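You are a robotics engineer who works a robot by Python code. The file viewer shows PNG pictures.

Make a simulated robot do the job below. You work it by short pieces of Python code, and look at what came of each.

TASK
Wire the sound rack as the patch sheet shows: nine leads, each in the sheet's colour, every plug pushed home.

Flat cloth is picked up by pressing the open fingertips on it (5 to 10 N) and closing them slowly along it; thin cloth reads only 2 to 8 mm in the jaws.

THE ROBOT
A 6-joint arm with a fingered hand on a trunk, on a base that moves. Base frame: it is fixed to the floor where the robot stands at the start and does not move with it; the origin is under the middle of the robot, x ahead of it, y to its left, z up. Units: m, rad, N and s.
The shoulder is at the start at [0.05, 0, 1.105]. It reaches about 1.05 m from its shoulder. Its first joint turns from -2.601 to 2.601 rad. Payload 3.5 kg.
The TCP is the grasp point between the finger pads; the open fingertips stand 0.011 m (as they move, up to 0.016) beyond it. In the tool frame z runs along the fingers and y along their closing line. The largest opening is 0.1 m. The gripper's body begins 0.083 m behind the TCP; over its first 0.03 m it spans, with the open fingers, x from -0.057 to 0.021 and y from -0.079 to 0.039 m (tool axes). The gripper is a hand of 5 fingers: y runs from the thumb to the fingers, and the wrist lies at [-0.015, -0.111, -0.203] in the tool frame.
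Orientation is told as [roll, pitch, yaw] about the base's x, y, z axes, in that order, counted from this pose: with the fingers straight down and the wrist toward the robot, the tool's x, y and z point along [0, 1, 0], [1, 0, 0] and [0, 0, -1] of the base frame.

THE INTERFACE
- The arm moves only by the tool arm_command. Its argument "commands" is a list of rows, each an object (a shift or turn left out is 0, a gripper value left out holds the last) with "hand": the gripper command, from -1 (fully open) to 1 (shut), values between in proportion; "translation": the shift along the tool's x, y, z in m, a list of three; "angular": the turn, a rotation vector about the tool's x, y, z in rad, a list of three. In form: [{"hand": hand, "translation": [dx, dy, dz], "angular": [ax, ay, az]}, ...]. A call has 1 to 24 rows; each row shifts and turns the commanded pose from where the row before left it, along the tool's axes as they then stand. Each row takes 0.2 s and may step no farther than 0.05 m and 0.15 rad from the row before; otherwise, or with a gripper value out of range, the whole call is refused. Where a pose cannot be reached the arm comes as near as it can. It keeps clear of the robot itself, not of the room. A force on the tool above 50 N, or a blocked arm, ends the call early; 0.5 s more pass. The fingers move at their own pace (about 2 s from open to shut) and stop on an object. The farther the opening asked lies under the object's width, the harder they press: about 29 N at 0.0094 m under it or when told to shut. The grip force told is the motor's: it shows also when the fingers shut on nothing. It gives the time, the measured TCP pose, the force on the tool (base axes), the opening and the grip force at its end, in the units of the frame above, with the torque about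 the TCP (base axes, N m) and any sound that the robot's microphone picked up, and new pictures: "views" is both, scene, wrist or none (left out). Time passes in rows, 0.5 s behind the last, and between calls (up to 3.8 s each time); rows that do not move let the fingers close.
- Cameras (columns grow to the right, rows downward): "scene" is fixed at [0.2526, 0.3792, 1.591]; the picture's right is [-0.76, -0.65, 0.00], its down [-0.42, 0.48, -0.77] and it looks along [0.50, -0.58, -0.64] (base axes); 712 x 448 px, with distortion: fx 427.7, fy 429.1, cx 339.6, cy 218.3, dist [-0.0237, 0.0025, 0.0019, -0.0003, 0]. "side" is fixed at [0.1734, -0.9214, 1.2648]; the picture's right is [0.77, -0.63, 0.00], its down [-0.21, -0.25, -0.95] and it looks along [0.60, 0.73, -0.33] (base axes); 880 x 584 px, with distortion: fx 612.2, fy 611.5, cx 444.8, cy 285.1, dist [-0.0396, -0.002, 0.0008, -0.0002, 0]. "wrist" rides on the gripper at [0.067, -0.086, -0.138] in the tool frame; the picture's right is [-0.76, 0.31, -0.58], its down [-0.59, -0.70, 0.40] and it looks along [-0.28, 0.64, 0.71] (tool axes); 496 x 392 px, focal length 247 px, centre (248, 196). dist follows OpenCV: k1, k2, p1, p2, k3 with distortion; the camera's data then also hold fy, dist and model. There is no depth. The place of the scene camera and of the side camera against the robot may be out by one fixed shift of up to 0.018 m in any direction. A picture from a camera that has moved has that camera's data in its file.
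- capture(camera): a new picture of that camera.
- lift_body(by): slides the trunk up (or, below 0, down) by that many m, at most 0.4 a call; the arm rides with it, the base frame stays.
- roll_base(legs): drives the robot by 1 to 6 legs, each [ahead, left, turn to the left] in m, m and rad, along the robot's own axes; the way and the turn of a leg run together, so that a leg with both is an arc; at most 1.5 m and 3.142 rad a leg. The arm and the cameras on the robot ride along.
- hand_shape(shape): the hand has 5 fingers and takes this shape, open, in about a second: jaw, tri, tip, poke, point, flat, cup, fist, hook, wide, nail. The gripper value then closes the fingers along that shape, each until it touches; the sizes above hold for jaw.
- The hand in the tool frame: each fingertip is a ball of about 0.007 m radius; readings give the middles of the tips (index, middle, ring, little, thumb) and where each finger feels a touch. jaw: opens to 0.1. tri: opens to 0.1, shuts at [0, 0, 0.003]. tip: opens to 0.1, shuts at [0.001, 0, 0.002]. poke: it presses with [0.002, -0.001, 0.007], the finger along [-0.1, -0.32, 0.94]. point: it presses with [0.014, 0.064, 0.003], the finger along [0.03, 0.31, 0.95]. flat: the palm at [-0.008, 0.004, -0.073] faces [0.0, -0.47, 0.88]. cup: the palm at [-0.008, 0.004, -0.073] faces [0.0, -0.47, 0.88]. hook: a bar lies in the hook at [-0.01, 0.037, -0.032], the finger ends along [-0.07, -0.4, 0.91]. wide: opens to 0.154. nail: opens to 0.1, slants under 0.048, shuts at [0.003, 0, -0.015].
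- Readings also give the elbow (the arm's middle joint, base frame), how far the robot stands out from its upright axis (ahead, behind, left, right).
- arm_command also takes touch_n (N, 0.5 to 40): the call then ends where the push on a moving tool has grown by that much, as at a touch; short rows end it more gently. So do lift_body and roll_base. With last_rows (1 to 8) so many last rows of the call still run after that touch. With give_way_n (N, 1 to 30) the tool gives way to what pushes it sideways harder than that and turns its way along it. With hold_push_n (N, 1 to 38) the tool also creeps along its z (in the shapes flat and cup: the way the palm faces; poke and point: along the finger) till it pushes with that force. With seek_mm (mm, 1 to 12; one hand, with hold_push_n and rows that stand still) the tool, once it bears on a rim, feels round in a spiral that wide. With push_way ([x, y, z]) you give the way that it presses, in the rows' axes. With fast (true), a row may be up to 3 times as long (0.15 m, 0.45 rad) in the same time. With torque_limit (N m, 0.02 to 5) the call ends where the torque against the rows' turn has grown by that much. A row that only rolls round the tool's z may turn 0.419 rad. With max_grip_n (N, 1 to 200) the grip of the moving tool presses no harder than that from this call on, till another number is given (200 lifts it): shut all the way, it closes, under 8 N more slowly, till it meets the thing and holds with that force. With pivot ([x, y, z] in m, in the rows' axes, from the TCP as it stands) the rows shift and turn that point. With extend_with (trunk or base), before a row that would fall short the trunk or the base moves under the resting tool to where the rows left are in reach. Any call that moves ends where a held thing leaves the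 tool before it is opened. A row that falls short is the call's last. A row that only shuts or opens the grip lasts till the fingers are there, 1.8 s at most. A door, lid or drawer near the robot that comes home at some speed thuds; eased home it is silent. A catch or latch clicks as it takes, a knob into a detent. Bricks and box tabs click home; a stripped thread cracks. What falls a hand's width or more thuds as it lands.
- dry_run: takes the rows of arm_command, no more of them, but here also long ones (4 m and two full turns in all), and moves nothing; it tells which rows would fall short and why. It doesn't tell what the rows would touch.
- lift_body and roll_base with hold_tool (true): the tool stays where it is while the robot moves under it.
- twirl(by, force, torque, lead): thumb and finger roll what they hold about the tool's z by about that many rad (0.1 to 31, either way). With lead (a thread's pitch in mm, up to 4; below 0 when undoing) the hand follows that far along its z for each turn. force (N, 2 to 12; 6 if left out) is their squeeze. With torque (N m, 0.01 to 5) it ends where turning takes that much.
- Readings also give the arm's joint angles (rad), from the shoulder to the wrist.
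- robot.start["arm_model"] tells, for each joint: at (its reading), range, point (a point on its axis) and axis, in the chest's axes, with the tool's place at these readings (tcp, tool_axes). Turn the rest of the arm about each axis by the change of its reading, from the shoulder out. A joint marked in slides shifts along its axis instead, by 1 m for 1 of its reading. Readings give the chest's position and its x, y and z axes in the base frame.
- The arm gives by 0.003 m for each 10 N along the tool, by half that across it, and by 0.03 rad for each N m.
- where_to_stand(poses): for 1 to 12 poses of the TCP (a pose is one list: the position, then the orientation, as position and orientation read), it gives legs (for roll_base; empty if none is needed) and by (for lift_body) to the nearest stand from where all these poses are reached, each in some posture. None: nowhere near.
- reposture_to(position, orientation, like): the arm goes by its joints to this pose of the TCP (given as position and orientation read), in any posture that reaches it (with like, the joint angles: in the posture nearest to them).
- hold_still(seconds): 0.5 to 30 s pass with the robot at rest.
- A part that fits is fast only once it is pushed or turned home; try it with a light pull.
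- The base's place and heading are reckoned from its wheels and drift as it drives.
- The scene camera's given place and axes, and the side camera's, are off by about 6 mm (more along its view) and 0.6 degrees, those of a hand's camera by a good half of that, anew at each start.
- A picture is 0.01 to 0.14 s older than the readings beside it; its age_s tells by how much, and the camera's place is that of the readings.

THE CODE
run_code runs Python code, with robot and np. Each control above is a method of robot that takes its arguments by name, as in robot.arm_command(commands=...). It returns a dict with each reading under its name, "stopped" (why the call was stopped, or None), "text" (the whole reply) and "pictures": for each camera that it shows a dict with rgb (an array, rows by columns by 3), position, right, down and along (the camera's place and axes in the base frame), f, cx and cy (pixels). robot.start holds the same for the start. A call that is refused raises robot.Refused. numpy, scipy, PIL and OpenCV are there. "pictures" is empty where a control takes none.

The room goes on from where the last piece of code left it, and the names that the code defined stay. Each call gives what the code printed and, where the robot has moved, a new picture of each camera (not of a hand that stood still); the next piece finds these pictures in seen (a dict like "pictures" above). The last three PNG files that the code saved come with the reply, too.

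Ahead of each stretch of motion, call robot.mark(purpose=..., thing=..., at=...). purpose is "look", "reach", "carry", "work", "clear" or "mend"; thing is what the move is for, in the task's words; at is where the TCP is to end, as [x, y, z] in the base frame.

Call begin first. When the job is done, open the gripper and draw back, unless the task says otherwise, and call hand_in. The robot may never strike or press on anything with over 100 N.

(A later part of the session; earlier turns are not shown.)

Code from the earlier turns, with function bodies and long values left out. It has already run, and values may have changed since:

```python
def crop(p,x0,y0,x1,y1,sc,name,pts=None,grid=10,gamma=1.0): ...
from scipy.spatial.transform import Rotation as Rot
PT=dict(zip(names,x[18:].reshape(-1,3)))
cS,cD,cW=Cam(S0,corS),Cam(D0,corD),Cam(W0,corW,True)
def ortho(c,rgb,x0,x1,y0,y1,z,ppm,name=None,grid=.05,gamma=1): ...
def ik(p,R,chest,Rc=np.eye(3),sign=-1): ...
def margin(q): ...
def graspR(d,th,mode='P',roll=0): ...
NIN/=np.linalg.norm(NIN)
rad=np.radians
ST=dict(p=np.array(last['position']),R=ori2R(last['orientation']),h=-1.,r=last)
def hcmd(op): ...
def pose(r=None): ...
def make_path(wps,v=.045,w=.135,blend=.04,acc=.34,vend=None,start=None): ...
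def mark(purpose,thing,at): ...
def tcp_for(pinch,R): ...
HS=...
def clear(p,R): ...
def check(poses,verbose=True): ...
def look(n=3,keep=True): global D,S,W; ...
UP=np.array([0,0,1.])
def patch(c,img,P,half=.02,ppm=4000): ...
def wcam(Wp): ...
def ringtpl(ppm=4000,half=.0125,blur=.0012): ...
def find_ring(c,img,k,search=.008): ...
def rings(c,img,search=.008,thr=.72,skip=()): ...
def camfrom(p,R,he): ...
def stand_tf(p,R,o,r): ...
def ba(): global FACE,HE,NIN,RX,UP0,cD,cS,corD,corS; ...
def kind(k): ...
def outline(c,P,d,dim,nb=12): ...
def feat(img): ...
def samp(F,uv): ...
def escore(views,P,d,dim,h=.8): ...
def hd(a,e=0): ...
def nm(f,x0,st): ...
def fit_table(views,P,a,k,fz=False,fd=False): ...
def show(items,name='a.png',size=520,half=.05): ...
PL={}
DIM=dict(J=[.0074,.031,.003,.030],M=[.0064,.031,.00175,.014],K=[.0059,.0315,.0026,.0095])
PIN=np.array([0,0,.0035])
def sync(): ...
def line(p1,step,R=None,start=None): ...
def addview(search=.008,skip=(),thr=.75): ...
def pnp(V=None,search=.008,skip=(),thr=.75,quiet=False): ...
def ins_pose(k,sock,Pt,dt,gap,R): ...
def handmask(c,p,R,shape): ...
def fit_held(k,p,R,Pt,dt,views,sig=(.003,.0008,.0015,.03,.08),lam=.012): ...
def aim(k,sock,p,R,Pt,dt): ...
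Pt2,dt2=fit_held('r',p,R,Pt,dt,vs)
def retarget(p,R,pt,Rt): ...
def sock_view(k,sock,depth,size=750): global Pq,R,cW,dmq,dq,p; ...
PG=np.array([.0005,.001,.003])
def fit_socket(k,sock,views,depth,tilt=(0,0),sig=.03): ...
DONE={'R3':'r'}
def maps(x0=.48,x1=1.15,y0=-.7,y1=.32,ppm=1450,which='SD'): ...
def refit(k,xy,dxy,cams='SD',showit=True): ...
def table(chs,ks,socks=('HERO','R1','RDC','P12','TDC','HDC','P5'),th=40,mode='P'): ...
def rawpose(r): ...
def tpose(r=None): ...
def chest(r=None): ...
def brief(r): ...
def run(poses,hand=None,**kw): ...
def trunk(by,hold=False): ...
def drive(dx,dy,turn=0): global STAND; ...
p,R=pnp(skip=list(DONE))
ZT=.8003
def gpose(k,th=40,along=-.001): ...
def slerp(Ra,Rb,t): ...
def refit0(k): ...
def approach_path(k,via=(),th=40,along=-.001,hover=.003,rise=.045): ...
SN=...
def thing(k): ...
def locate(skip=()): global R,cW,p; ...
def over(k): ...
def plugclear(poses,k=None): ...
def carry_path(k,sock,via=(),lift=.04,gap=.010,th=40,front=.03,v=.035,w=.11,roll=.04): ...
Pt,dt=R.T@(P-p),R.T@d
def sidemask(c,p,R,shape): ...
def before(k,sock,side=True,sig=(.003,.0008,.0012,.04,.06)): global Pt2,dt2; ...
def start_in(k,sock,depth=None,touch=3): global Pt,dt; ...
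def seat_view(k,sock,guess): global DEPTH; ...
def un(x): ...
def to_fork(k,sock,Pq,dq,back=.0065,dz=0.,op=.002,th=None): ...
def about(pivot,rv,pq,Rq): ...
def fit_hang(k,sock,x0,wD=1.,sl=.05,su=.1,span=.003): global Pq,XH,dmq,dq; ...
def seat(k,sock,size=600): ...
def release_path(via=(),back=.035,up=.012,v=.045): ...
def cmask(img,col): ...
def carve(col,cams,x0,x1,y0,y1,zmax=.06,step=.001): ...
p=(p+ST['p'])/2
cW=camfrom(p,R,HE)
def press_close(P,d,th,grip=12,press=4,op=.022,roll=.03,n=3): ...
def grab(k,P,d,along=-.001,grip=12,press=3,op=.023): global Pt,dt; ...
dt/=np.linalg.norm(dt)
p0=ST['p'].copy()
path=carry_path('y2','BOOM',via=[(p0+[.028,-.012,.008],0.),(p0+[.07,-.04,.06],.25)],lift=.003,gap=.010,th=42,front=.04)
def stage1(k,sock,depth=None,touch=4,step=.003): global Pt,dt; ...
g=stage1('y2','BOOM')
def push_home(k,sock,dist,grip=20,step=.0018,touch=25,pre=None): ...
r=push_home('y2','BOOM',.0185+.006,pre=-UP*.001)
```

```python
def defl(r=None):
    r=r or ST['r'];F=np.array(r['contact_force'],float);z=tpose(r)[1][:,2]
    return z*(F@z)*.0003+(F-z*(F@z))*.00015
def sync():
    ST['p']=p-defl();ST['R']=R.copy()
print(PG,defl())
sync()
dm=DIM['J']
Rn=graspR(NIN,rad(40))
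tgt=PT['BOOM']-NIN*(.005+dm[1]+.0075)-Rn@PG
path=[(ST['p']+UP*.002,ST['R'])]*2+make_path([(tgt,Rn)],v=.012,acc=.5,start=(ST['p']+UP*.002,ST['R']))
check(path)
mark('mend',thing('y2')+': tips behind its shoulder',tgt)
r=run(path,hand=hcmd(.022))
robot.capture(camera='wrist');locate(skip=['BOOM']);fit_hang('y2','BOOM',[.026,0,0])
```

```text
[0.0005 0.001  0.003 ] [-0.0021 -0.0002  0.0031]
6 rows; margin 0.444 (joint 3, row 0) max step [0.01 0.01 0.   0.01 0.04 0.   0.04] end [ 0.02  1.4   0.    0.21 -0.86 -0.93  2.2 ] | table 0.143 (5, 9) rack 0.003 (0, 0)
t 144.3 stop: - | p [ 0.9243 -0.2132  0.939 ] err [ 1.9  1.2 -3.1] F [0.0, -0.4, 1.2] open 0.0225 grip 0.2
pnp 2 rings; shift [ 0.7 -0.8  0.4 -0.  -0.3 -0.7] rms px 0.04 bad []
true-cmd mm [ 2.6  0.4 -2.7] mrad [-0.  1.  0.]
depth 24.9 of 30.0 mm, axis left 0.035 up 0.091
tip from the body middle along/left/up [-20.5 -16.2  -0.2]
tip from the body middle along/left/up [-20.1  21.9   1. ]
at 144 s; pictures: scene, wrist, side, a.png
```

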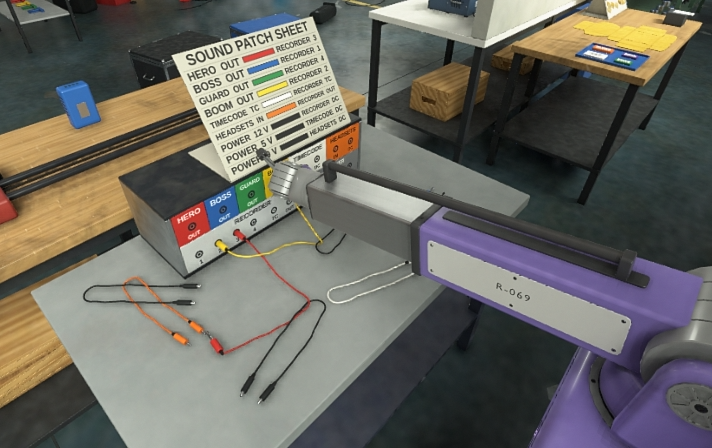

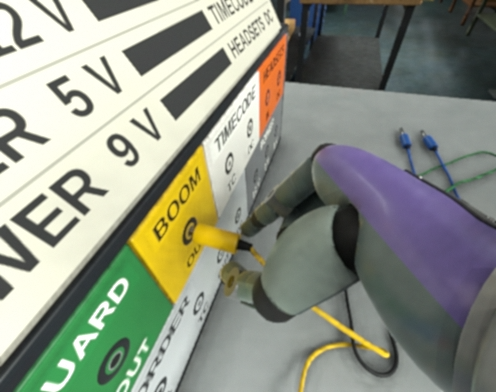

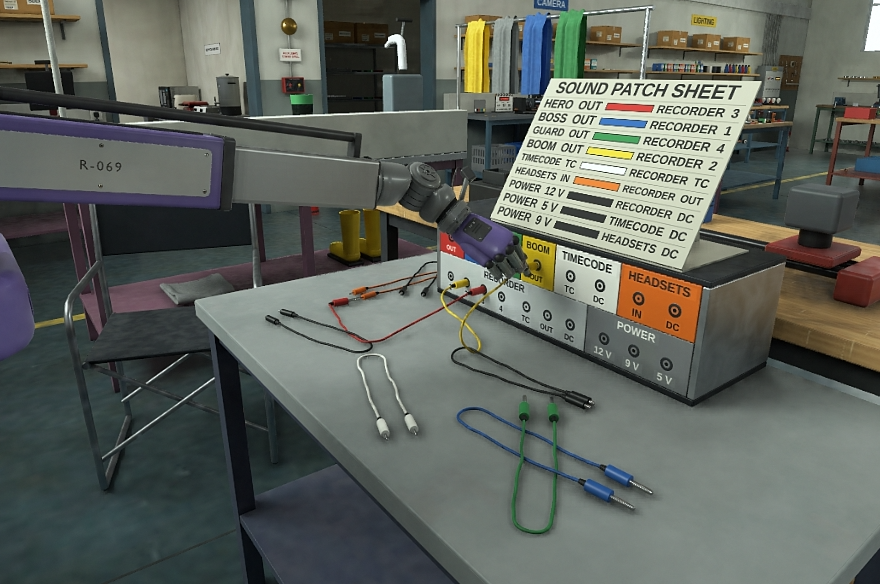

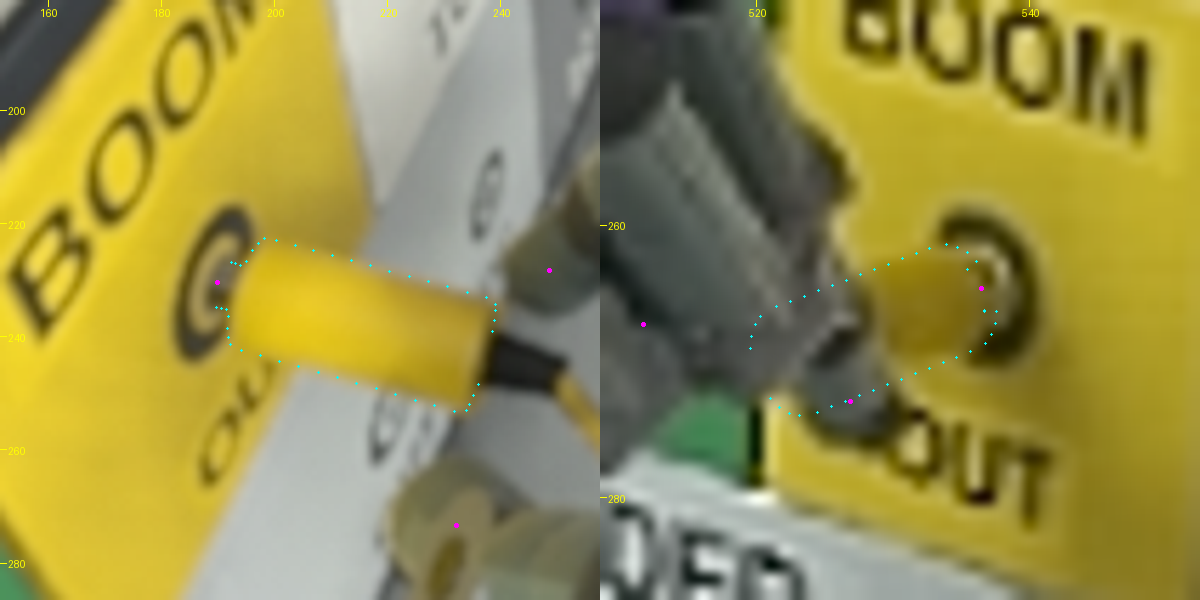

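```python
def sync():
    ST['p']=p.copy();ST['R']=R.copy()
def fork(k,sock,depth,back=.007,dz=0.,op=.003,over=.006,touch=24,step=.002,wait=4):
    dm=DIM[kind(k)];gap=dm[3]-depth
    pn=PT[sock]-NIN*(gap+dm[1]+back)+UP*dz-R@PG
    p1,R1=retarget(p,R,pn,R)
    mark('work',thing(k)+' into '+SN[sock],p1+NIN*(gap+.002))
    r=run([(p1,R1)]*2,hand=[hcmd(.012),hcmd(op)],max_grip_n=12);ST['h']=hcmd(op)
    print('tips',r['fingertips'][0],r['fingertips'][4])
    r=run(line(p1+NIN*(gap+over+.002),step),touch_n=touch)
    print('tips',r['fingertips'][0],r['fingertips'][4])
    robot.capture(camera='wrist');locate(skip=[sock]);seat(k,sock);return r
r=fork('y2','BOOM',.025)
```

```text
t 146.0 stop: - | p [ 0.9214 -0.2149  0.9419] err [ 1.1 -0.1 -2.8] F [-0.6, 0.6, -0.5] open 0.0174 grip 0.1
tips [0.0004, 0.0116, 0.0032] [-0.0002, -0.0121, 0.0033]
t 147.9 stop: - | p [ 0.9315 -0.2167  0.9439] err [-1.8 -1.3 -0.8] F [-9.1, 1.0, 0.7] open 0.0069 grip 4.8
    touch: [[0.0022, 0.0064, 0.0036], -, -, -, [0.0007, -0.0069, 0.0055]]
    heard: snap
tips [0.0013, 0.0107, 0.0031] [-0.0023, -0.0119, 0.0024]
pnp 2 rings; shift [-0.4  0.5 -0.9  0.2 -0.4 -0.2] rms px 0.02 bad []
true-cmd mm [-2.2 -0.9 -1.7] mrad [-3.  4. -2.]
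fingertip back/left/up from the socket [ 34.1 -11.2   1.4]
fingertip back/left/up from the socket [37.2 11.4 -0.4]
at 148 s; pictures: scene, wrist, side, a.png
```

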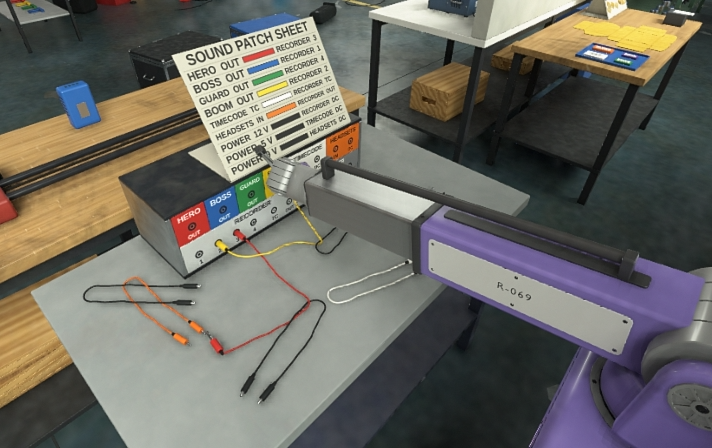

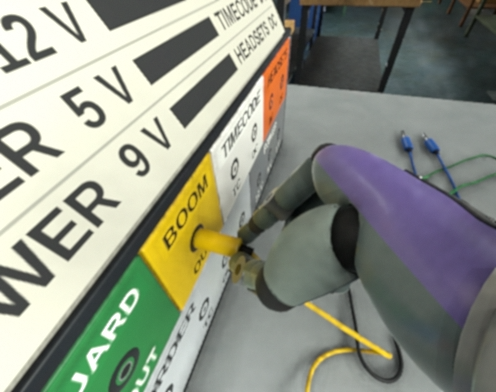

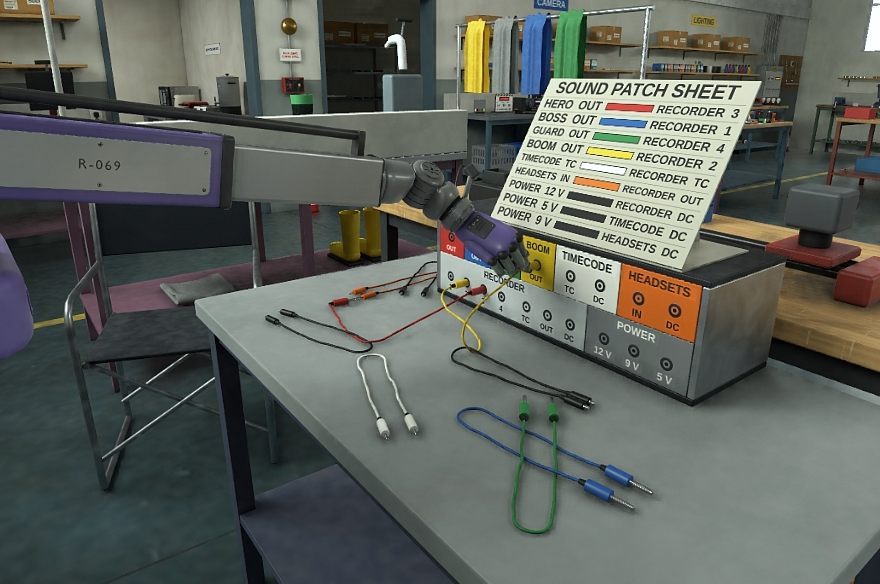

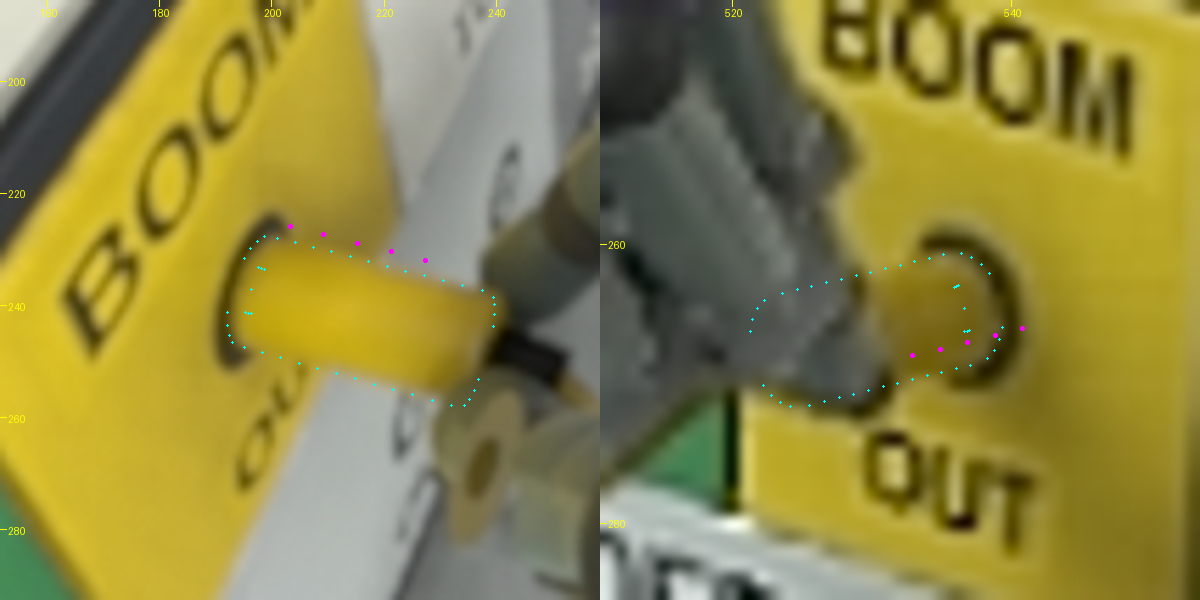

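```python
DONE['BOOM']='y'
it=refit('g1',PL['g1'][0],PL['g1'][1],'D')+refit('g2',PL['g2'][0],PL['g2'][1],'D')+refit('b1',PL['b1'][0],PL['b1'][1],'D')+refit('b2',PL['b2'][0],PL['b2'][1],'D')
show(it,size=420)
crop(D,420,330,680,550,5,'b.png',grid=20)
ortho(cD,D['rgb'],.45,1.0,-.75,.0,ZT+.003,1600,'c.png')
```

```text
g1 [ 0.773  -0.4367  0.8077] [0.711  0.7032 0.    ]
g2 [ 0.7445 -0.4068  0.8077] [0.7322 0.6811 0.    ]
b1 [ 0.7223 -0.5856  0.8077] [ 0.1295 -0.9916  0.    ]
b2 [ 0.6808 -0.5869  0.8077] [ 0.1684 -0.9857  0.    ]
at 148 s; pictures: a.png, b.png, c.png
```

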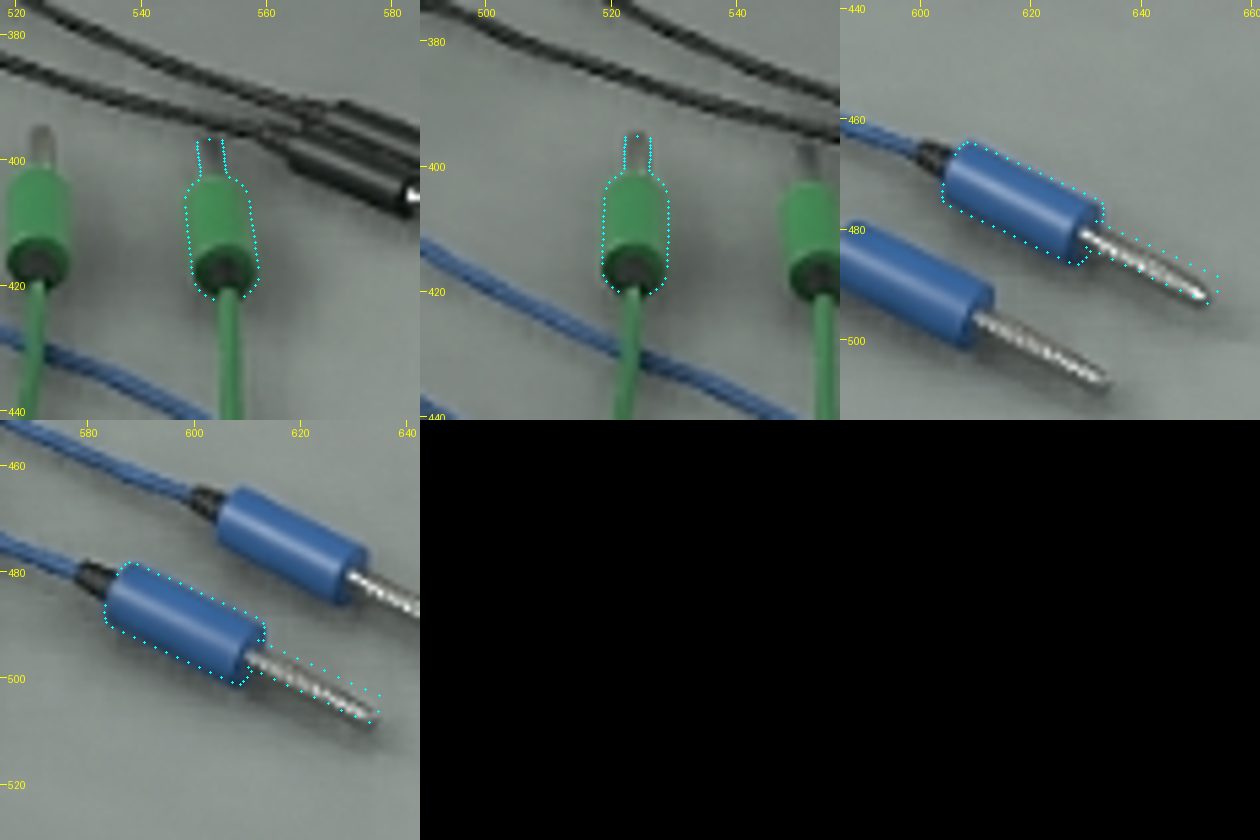

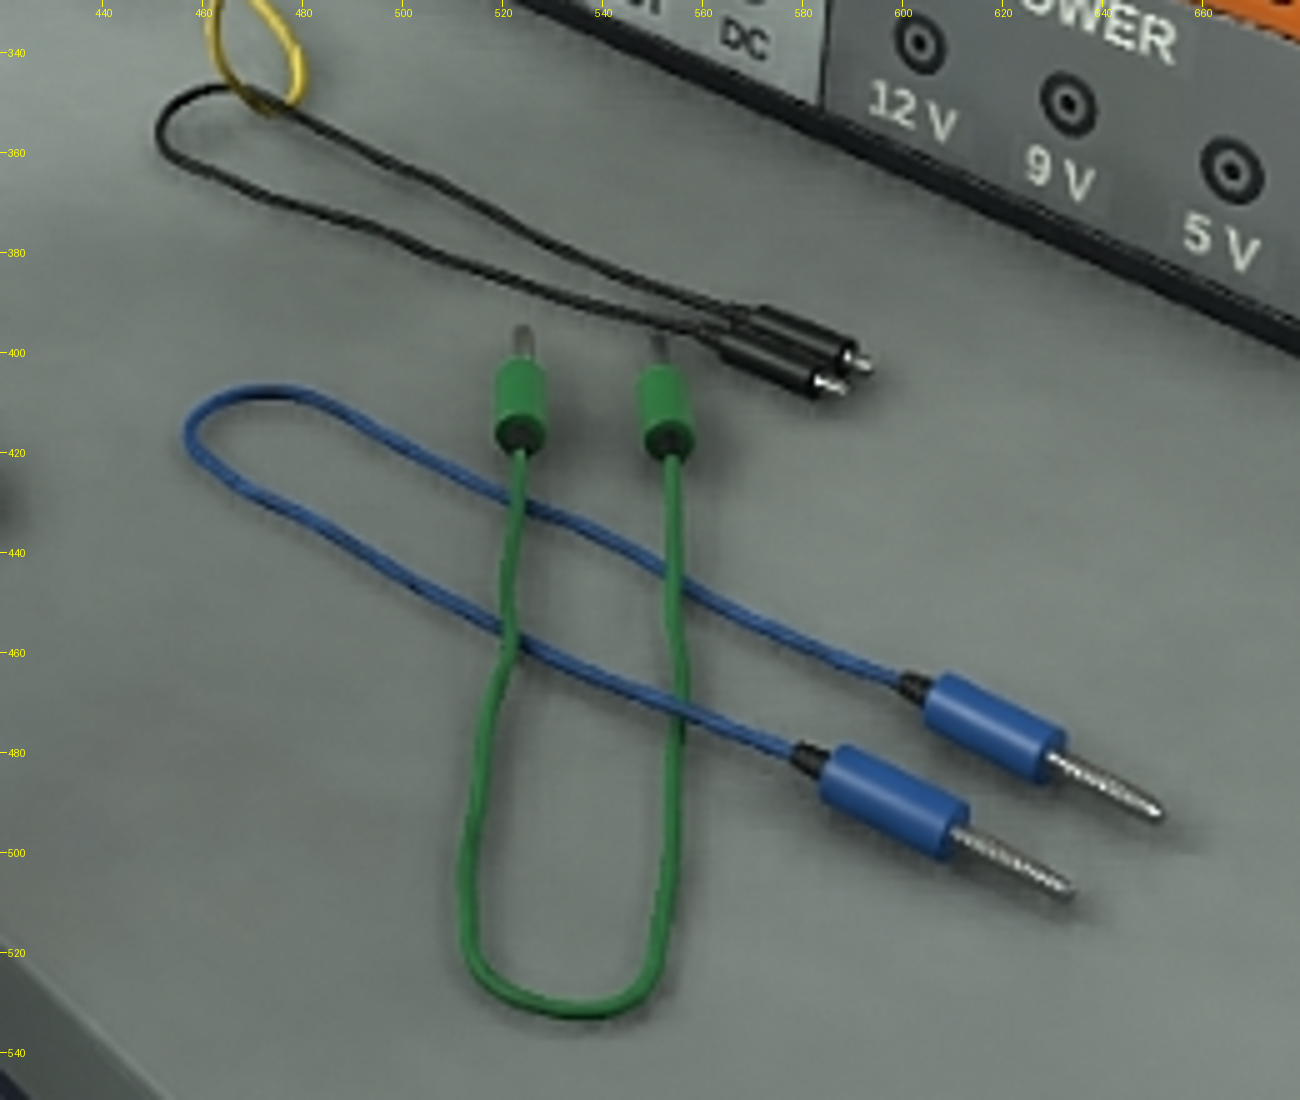

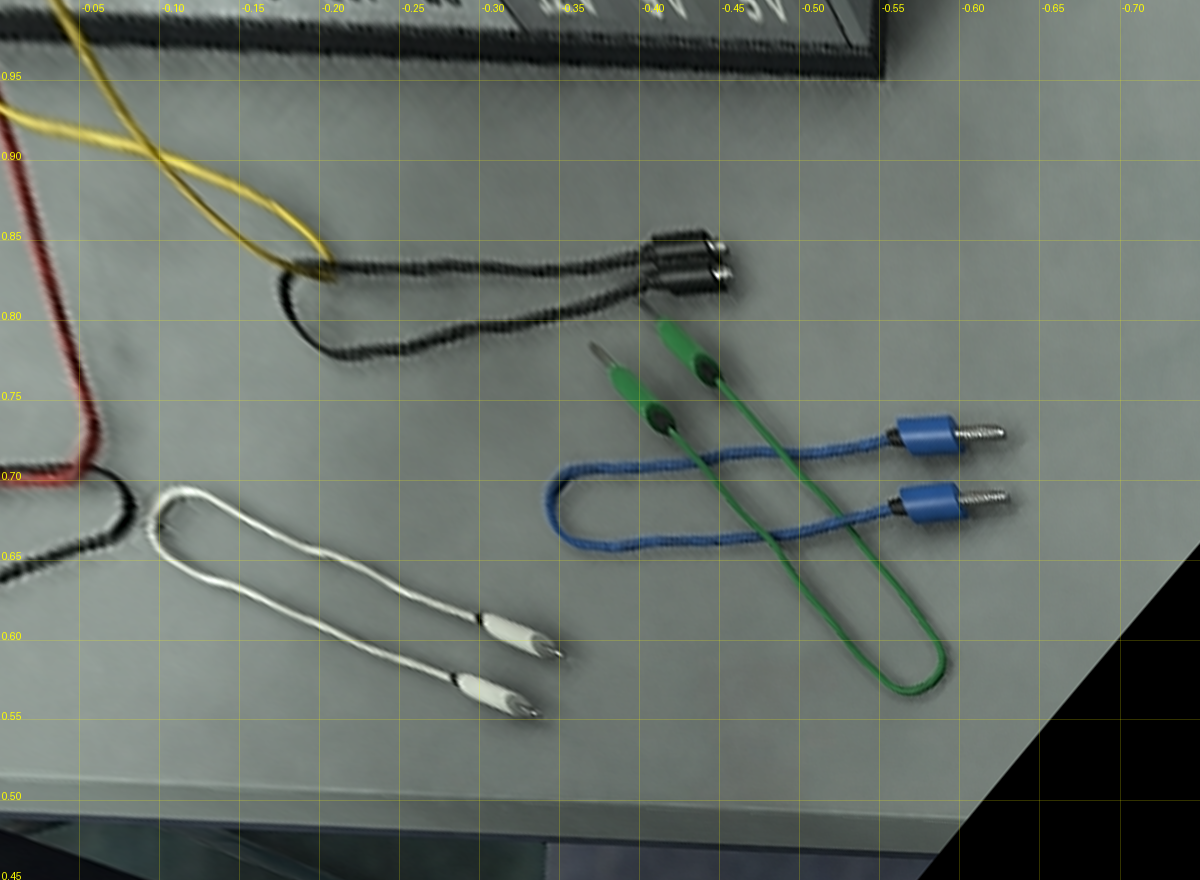

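```python
print([j['range'] for j in robot.start['arm_model']['joints']] if 'joints' in robot.start['arm_model'] else robot.start['arm_model'])
c,Rc=chest();print(c,ST['r']['joint angles'])
def hmap(xy,th=40,c=None):
    c0,Rc=chest();c=c0 if c is None else c
    for sg in(-1,1):
        o=''
        for a in range(-180,180,15):
            d=hd(rad(a)) if np.linalg.norm(hd(90)-[0,1,0])>.01 else hd(a)
            Rg=graspR(d,rad(th),roll=.04);pg=np.r_[xy,ZT+.0095]-Rg@PIN
            m=margin(ik(pg,Rg,c,Rc,sg));cl=clear(pg,Rg)[1].min()
            o+=('%5.2f'%m[0] if m[0]>0 else '  x%d '%m[1])+('!' if cl<.005 else ' ')
        print(xy,sg,o)
print(' '*17+''.join('%5d '%a for a in range(-180,180,15)))
for xy in((.6,-.33),(.7,-.58),(.75,-.4),(.83,-.44),(.7,-.2)): hmap(xy)
for sg in(-1,1):
    print(sg,' '.join('%s %.2f/%d'%(k,*margin(ik(PT[k]-NIN*.018,graspR(NIN,rad(40)),c,Rc,sg))) for k in PT))
```

```text
{'at': [1.04353, 2.12633, 0.0, 0.09983, 0.55519, -1.73538, -0.83933], 'range': [[-2.56563, 2.56563], [0.66323, 2.40855], [0.0, 0.0], [0.0, 0.33161], [-2.86234, 2.86234], [-2.00713, 2.00713], [-3.00197, 3.00197]], 'point': [[0.0499, 0.0003, -0.1297], [0.0499, 0.0004, 0.0003], [0.2038, -0.2639, 0.1903], [0.255, -0.3518, 0.2535], [0.255, -0.3518, 0.2535], [0.2978, -0.4252, 0.3062], [0.3369, -0.4252, 0.2543]], 'axis': [[0.0001, -0.0003, -1.0], [-0.8642, -0.5032, 0.0001], [0.0, 0.0, 0.0], [0.4275, -0.734, 0.5277], [0.4275, -0.734, 0.5277], [-0.5944, -0.668, -0.4477], [0.6018, -0.0003, -0.7986]], 'slides': [False, False, False, True, False, False, False], 'tcp': [0.409, -0.4103, 0.1033], 'tool_axes': [[0.0001, 1.0, -0.0003], [1.0, -0.0001, 0.0], [0.0, -0.0003, -1.0]]}
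[ 0.0544 -0.0796  1.2027] [0.024, 1.41, 0.0, 0.222, -0.862, -0.941, 2.194]
                  -180  -165  -150  -135  -120  -105   -90   -75   -60   -45   -30   -15     0    15    30    45    60    75    90   105   120   135   150   165 
(0.6, -0.33) -1   x5    x5    x5    x5    x5   0.09   x6    x6   0.00  0.13  0.07   x3    x3    x3    x3   0.04  0.21  0.41  0.50  0.53  0.37  0.22  0.09   x5  
(0.6, -0.33) 1   x5    x4    x4    x5    x5   0.09  0.22  0.39  0.46  0.26  0.07   x3    x3    x3    x3   0.04  0.21  0.41  0.50  0.53  0.37  0.22  0.09   x5  
(0.7, -0.58) -1   x3    x3    x3    x3    x3    x3    x3   0.14  0.29  0.45  0.54  0.53  0.53  0.53  0.55  0.48  0.27  0.05   x3    x3    x3    x3    x3    x3  
(0.7, -0.58) 1   x3    x3    x3    x3    x3    x3    x3   0.17  0.38  0.56  0.54  0.52  0.02  0.20   x6   0.25  0.27  0.05   x3    x3    x3    x3    x3    x3  
(0.75, -0.4) -1   x3    x3 !  x3 !  x3 !  x3 !  x3    x6    x6   0.12  0.26  0.42  0.50  0.49  0.49  0.50  0.52  0.54  0.52  0.30  0.08   x3    x3    x3    x3  
(0.75, -0.4) 1   x3    x3 !  x3 !  x3 !  x3 !  x3   0.02  0.23  0.45  0.55  0.52  0.50  0.49   x4   0.12  0.08  0.32  0.48  0.30  0.08   x3    x3    x3    x3  
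(0.83, -0.44) -1   x3 !  x3 !  x3 !  x3 !  x3 !  x3 !  x3 !  x3   0.04  0.25  0.44  0.55  0.55  0.54  0.55  0.49  0.31  0.10   x3    x3    x3    x3    x3    x3 !
(0.83, -0.44) 1   x3 !  x3 !  x3 !  x3 !  x3 !  x3 !  x3 !  x3   0.04  0.25  0.44  0.55  0.47   x4   0.22   x6   0.25  0.10   x3    x3    x3    x3    x3    x3 !
(0.7, -0.2) -1   x5    x5    x5    x5    x5    x5   0.07   x6    x6   0.04  0.18  0.30  0.16  0.08  0.07  0.13  0.26  0.43  0.50  0.53  0.54  0.37  0.22  0.09 
(0.7, -0.2) 1   x5    x5    x4    x4    x5    x5   0.07  0.21  0.38  0.51  0.48  0.30  0.16  0.08  0.06   x6   0.24  0.43  0.50  0.53  0.54  0.37  0.22  0.09 
-1 HERO 0.22/3 BOSS 0.35/3 GUARD 0.43/3 BOOM 0.46/3 TTC 0.45/3 TDC 0.40/3 HIN 0.31/3 HDC 0.21/3 R1 0.13/3 R2 0.22/3 R3 0.28/3 R4 0.33/3 RTC 0.36/3 ROUT 0.36/3 RDC 0.35/3 P12 0.29/3 P9 0.22/3 P5 0.13/3 o1 0.26/6 o2 0.25/6 r1 0.28/6 r2 0.25/6 A1 0.09/3 A2 0.15/3 B1 0.09/6 B2 0.05/6 y1 0.52/1 y2 0.50/1 C1 0.22/3 C2 0.42/3 g1 0.50/1 g2 0.47/1 b1 0.52/1 b2 0.50/1 w1 -0.19/3 w2 -0.36/3
1 HERO 0.22/3 BOSS 0.35/3 GUARD 0.43/3 BOOM 0.46/3 TTC 0.45/3 TDC 0.40/3 HIN 0.31/3 HDC 0.21/3 R1 0.13/3 R2 0.22/3 R3 0.28/3 R4 0.33/3 RTC 0.36/3 ROUT 0.36/3 RDC 0.35/3 P12 0.29/3 P9 0.22/3 P5 0.13/3 o1 0.44/3 o2 0.34/3 r1 0.50/1 r2 0.51/1 A1 0.09/3 A2 0.15/3 B1 0.48/1 B2 0.37/3 y1 0.52/1 y2 0.50/1 C1 0.22/3 C2 0.42/3 g1 0.50/1 g2 0.47/1 b1 0.26/4 b2 0.18/4 w1 -0.19/3 w2 -0.36/3
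at 148 s; pictures: none, as the robot has not moved
```

```python
print(HS.round(3))
crop(S,190,170,380,290,6,'a.png',grid=20);crop(D,400,250,560,380,7,'b.png',grid=20)
```

```text
[[ 0.     0.021  0.002  0.008]
 [ 0.    -0.021  0.003  0.008]
 [ 0.002  0.033 -0.035  0.01 ]
 [ 0.008  0.028 -0.08   0.013]
 [ 0.    -0.035 -0.02   0.011]
 [ 0.004 -0.045 -0.055  0.014]
 [ 0.004 -0.04  -0.085  0.019]
 [-0.009 -0.011 -0.03   0.008]
 [-0.024 -0.014 -0.035  0.008]
 [-0.035 -0.014 -0.042  0.008]
 [-0.042  0.028 -0.049  0.009]
 [-0.027  0.03  -0.038  0.009]
 [-0.044  0.02  -0.08   0.014]
 [-0.04  -0.02  -0.1    0.02 ]
 [ 0.    -0.02  -0.1    0.022]
 [-0.015 -0.06  -0.135  0.042]
 [ 0.07  -0.092 -0.145  0.024]
 [-0.015 -0.111 -0.203  0.055]]
at 148 s; pictures: a.png, b.png
```

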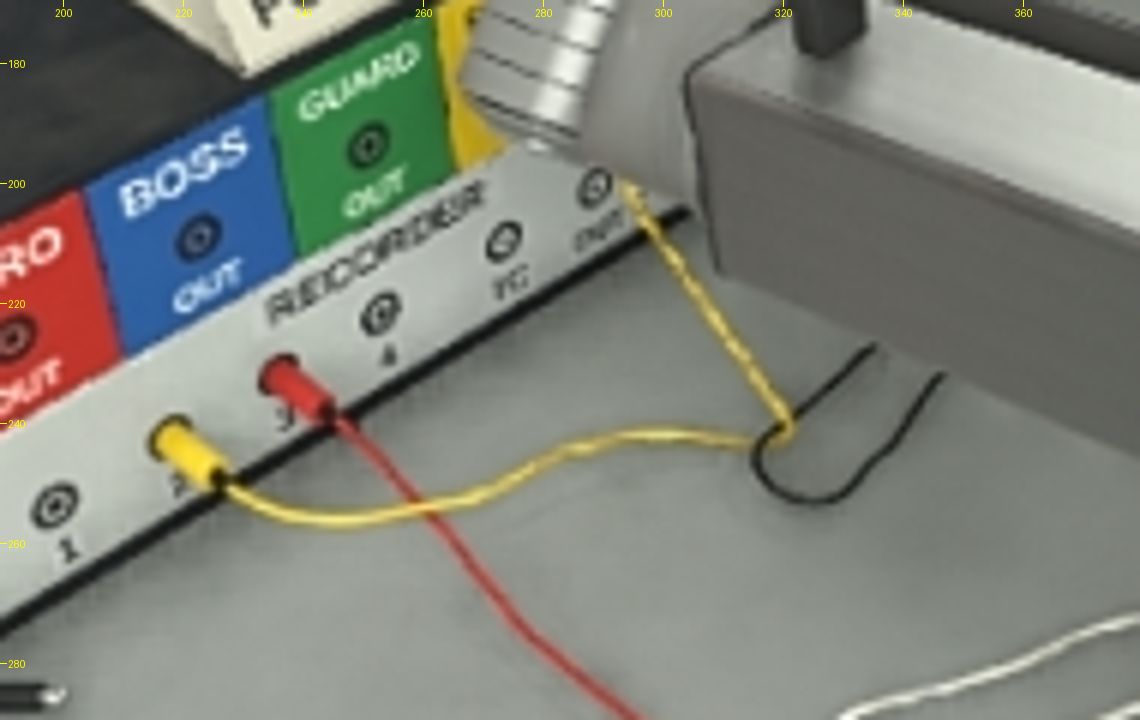

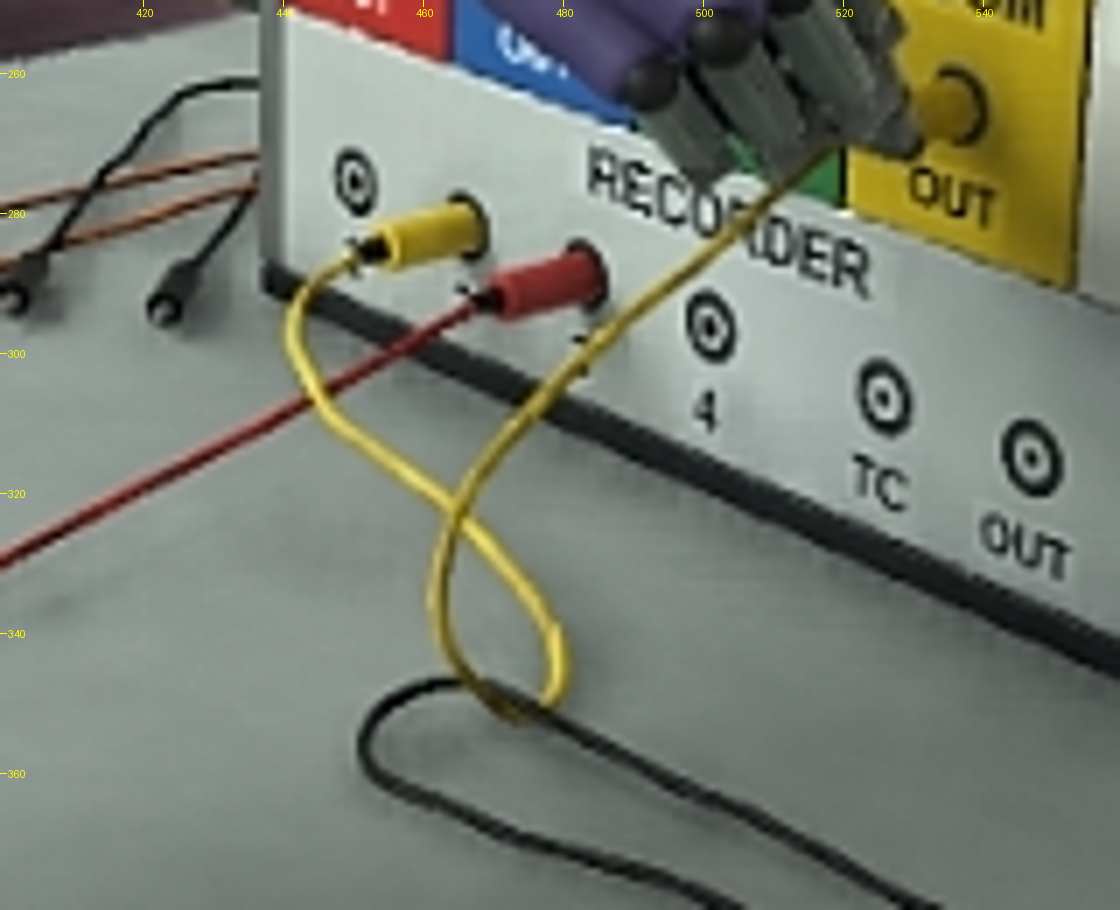

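```python
G=carve('y',[(cS,S),(cD,D)],.78,.935,-.27,.0,zmax=.14,step=.0015)
print(len(G))
for y in np.arange(-.26,0,.02):
    g=G[abs(G[:,1]-y)<.004]
    if len(g):
        zz=np.unique((g[:,2]/.015).astype(int));print('y %.2f'%y,[g[(g[:,2]/.015).astype(int)==z].mean(0)[[0,2]].round(3).tolist() for z in zz])
```

```text
47007
y -0.22 [[0.821, 0.809], [0.822, 0.817], [0.826, 0.831], [0.824, 0.842]]
y -0.20 [[0.838, 0.806], [0.816, 0.817], [0.806, 0.833], [0.811, 0.849], [0.815, 0.863], [0.834, 0.879], [0.856, 0.893], [0.879, 0.906], [0.895, 0.917]]
y -0.18 [[0.863, 0.806], [0.851, 0.818], [0.825, 0.832], [0.803, 0.869], [0.795, 0.879], [0.788, 0.889], [0.832, 0.922], [0.832, 0.932]]
y -0.16 [[0.875, 0.806], [0.865, 0.818], [0.848, 0.832], [0.835, 0.846], [0.822, 0.857], [0.787, 0.899], [0.793, 0.91], [0.807, 0.92], [0.848, 0.937]]
y -0.14 [[0.885, 0.806], [0.873, 0.819], [0.86, 0.833], [0.842, 0.848], [0.825, 0.862], [0.814, 0.873], [0.784, 0.936]]
y -0.12 [[0.89, 0.806], [0.88, 0.818], [0.865, 0.833], [0.847, 0.848], [0.834, 0.863], [0.825, 0.875], [0.782, 0.899], [0.781, 0.902]]
y -0.10 [[0.899, 0.806], [0.886, 0.818], [0.869, 0.833], [0.854, 0.847], [0.844, 0.862], [0.836, 0.873], [0.786, 0.914], [0.784, 0.916]]
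y -0.08 [[0.909, 0.805], [0.892, 0.818], [0.875, 0.833], [0.863, 0.848], [0.854, 0.858], [0.8, 0.907], [0.791, 0.92]]
y -0.06 [[0.915, 0.806], [0.9, 0.818], [0.884, 0.834], [0.875, 0.846], [0.867, 0.857], [0.815, 0.898], [0.805, 0.911]]
y -0.04 [[0.895, 0.835], [0.889, 0.846], [0.886, 0.856], [0.83, 0.89], [0.819, 0.903]]
y -0.02 [[0.91, 0.839], [0.916, 0.849], [0.931, 0.858], [0.854, 0.882], [0.84, 0.896], [0.836, 0.901]]
at 148 s; pictures: none, as the robot has not moved
```

```python
PL['g2']=(np.array([.744,-.4073,.8077]),hd(rad(44.5)) if np.linalg.norm(hd(90)-[0,1,0])>.01 else hd(44.5));print(PL['g2'])
def leave_to(k,via=(),th=40,along=-.001,back=.03,up=.018,hover=.003,rise=.04):
    pg,Rg=gpose(k,th,along)
    wp=[(np.array(a[0],float),slerp(ST['R'],Rg,a[1]) if np.isscalar(a[1]) else a[1]) for a in via]+[(pg+[0,0,rise],Rg),(pg+[0,0,hover],Rg)]
    p0=ST['p']-NIN*.006
    rest=make_path([(p0-NIN*back+[0,0,up],ST['R'])]+wp,blend=.025,acc=.25,start=(p0,ST['R']))
    path=[((ST['p']+p0)/2,ST['R']),(p0,ST['R'])]+rest
    check(path);plugclear(path[4:]);return path,[ST['h']]+[hcmd(.024)]*(len(path)-1)
path,hs=leave_to('g2',via=[((.80,-.33,.92),.5)])
mark('clear',thing('y2'),path[4][0]);run(path[:4],hs[:4]) if False else None
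mark('reach',thing('g2'),path[-1][0])
r=run(path,hs)
P,d=over('g2')
```

```text
(array([ 0.744 , -0.4073,  0.8077]), array([0.7133, 0.7009, 0.    ]))
14 rows; margin 0.497 (joint 3, row 8) max step [0.1  0.03 0.   0.03 0.39 0.14 0.49] end [ 0.65  1.18  0.    0.15  0.89 -0.58 -0.22] | table 0.015 (13, 10) rack 0.028 (0, 1)
gap to seated plugs 0.035, pin to rack 9.000
t 151.8 stop: - | p [ 0.7421 -0.4085  0.8122] err [ 0.3  1.1 -3.1] F [-0.9, 0.2, -1.0] open 0.026 grip 0.0
pnp 4 rings; shift [ 0.4 -1.4  0.5 -0.6 -0.   0.1] rms px 0.04 bad []
true-cmd mm [ 0.7 -0.3 -2.6] mrad [ 1. -0.  1.]
planned plug from pinch along/left/up mm [ 0.7  0.7 -2.4] turn -0.0
seen plug from pinch along/left/up mm [ 0.8  0.6 -2.4] turn -0.02
at 152 s; pictures: scene, wrist, side, a.png
```

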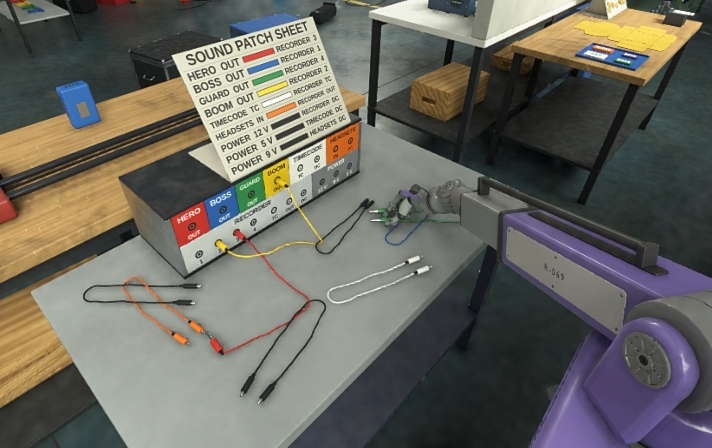

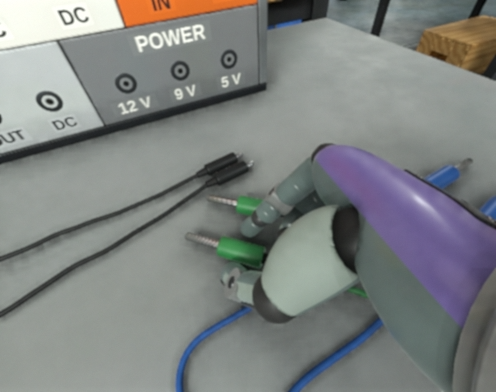

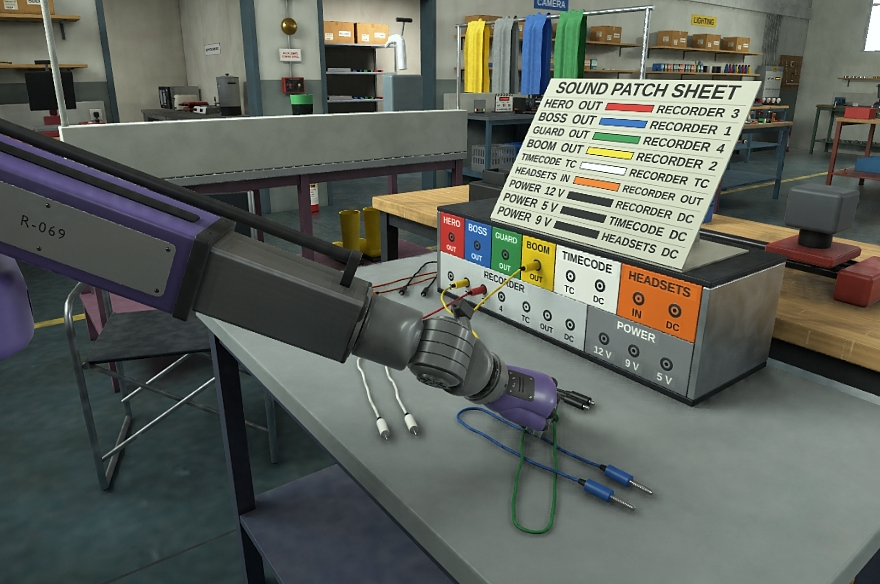

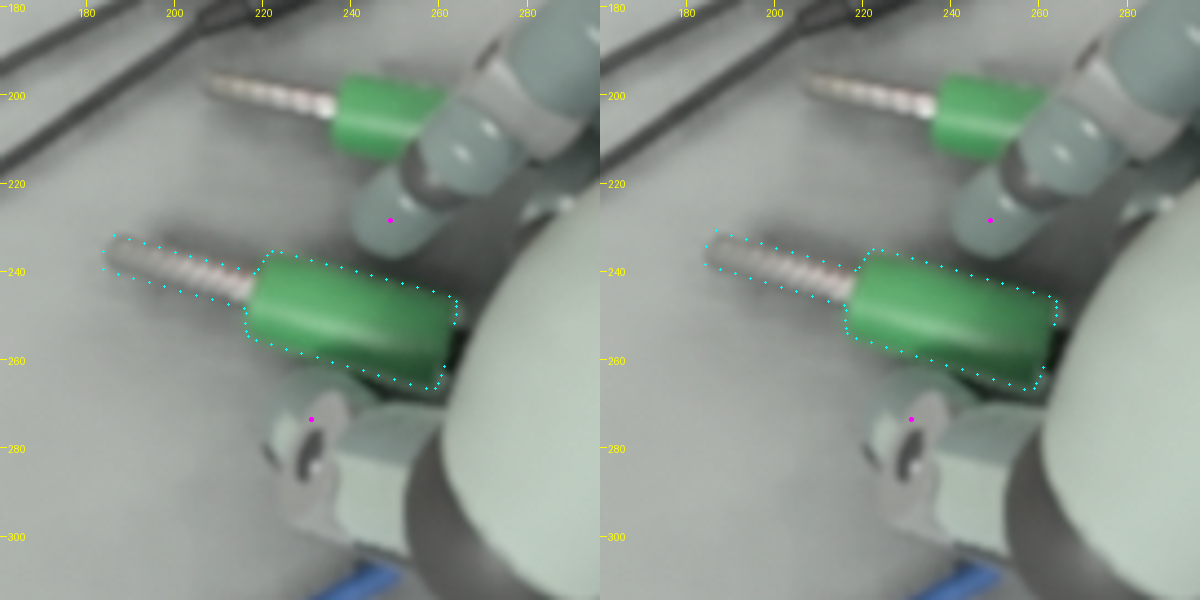

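```python
sync();grab('g2',P,d)
```

```text
t 153.8 stop: - | p [ 0.7389 -0.4068  0.8119] err [-2.5  2.3 -0.4] F [-1.6, 2.0, 3.4] open 0.0149 grip 0.0
    mean force: [-0.61, 0.03, 3.08]
    touch: [[-0.0056, 0.0247, 0.0096], -, -, -, [-0.0041, -0.0092, 0.0106]]
tips [0.0004, 0.0202, 0.0037] [0.0016, -0.0096, 0.0027]
pnp 4 rings; shift [ 1.3 -2.1 -0.1 -0.5 -0.6  0.1] rms px 0.04 bad []
true-cmd mm [-1.2  0.2 -0.5] mrad [ 2.  2. -1.]
in hand [-0.0003  0.0062  0.0049] [ 0.7662 -0.012   0.6425] under the tips by 2.1 mm
at 154 s; pictures: scene, wrist, side, a.png
```

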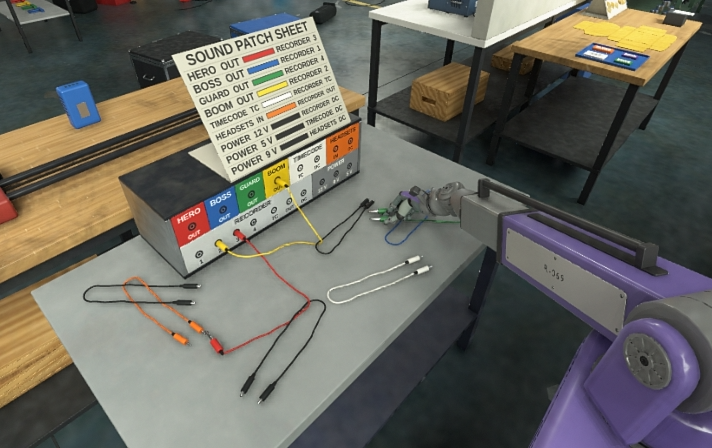

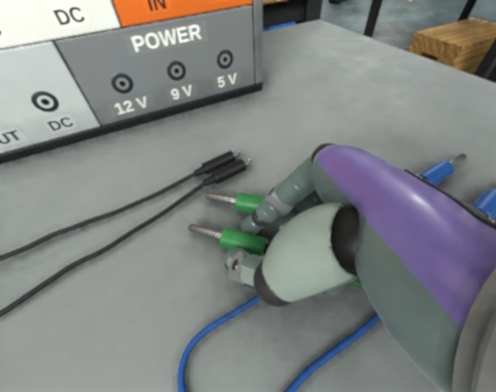

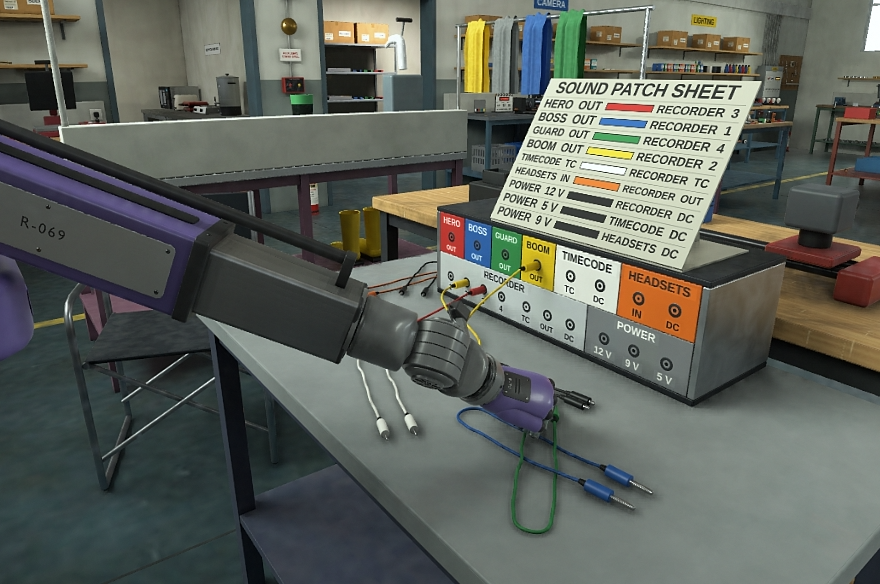

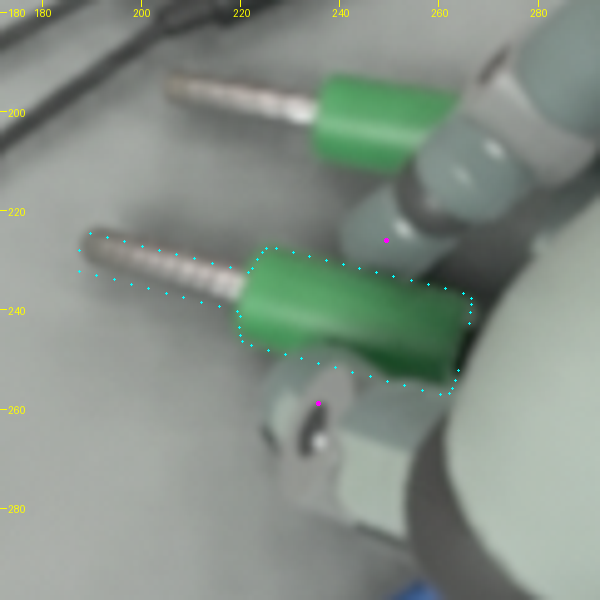

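```python
def held_fit(k,P,d):
    global Pt,dt
    r=ST['r'];robot.capture(camera='wrist');locate(); ST['p']=(p+tpose()[0])/2-[0,0,.0003]; ST['R']=R.copy()
    t=np.array(r['fingertips']);side=np.cross(UP,d); Pn=P+side*((p+R@[0,(t[0,1]+t[4,1])/2+.0009,.003]-P)@side)
    Pn,dn,dm=fit_table([(cW,feat(W['f32']),1,handmask(cW,p,R,W['rgb'].shape))],Pn,np.arctan2(d[1],d[0]),k)
    Pt,dt=R.T@(Pn-p),R.T@dn; eu=R.T@UP
    print('in hand',Pt,dt,'under the tips by %.1f mm'%(((t[0]+t[4])/2-Pt)@eu*1e3))
    show([(cW,W['rgb'],Pn,dn,dm,t[[0,4]]@R.T+p)],size=600,half=.045)
def firm(n=3,press=2.5):
    down=[float(v) for v in ST['R'].T@[0,0,-1.]]
    r=run([(ST['p'],ST['R'])]*n,1.,hold_push_n=press,push_way=down);print('tips',r['fingertips'][0],r['fingertips'][4]);return r
r=firm(2)
held_fit('g2',P,d)
```

```text
t 154.9 stop: - | p [ 0.7416 -0.4097  0.8126] err [ 2.  -1.9  1.5] F [0.7, -0.1, 2.9] open 0.0132 grip 12.3
    mean force: [0.38, -0.54, 2.75]
    touch: [[-0.0016, 0.0152, 0.0043], -, -, -, [0.0, -0.0008, 0.0036]]
tips [-0.0002, 0.0179, 0.0035] [0.0012, -0.0055, 0.0025]
pnp 4 rings; shift [-0.5 -0.1 -0.9 -0.  -0.9 -0.2] rms px 0.03 bad []
true-cmd mm [ 1.5 -2.   0.6] mrad [-1. -0.  1.]
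in hand [-0.0003  0.0063  0.0047] [ 0.7664 -0.0125  0.6423] under the tips by 1.8 mm
at 155 s; pictures: scene, wrist, side, a.png
```

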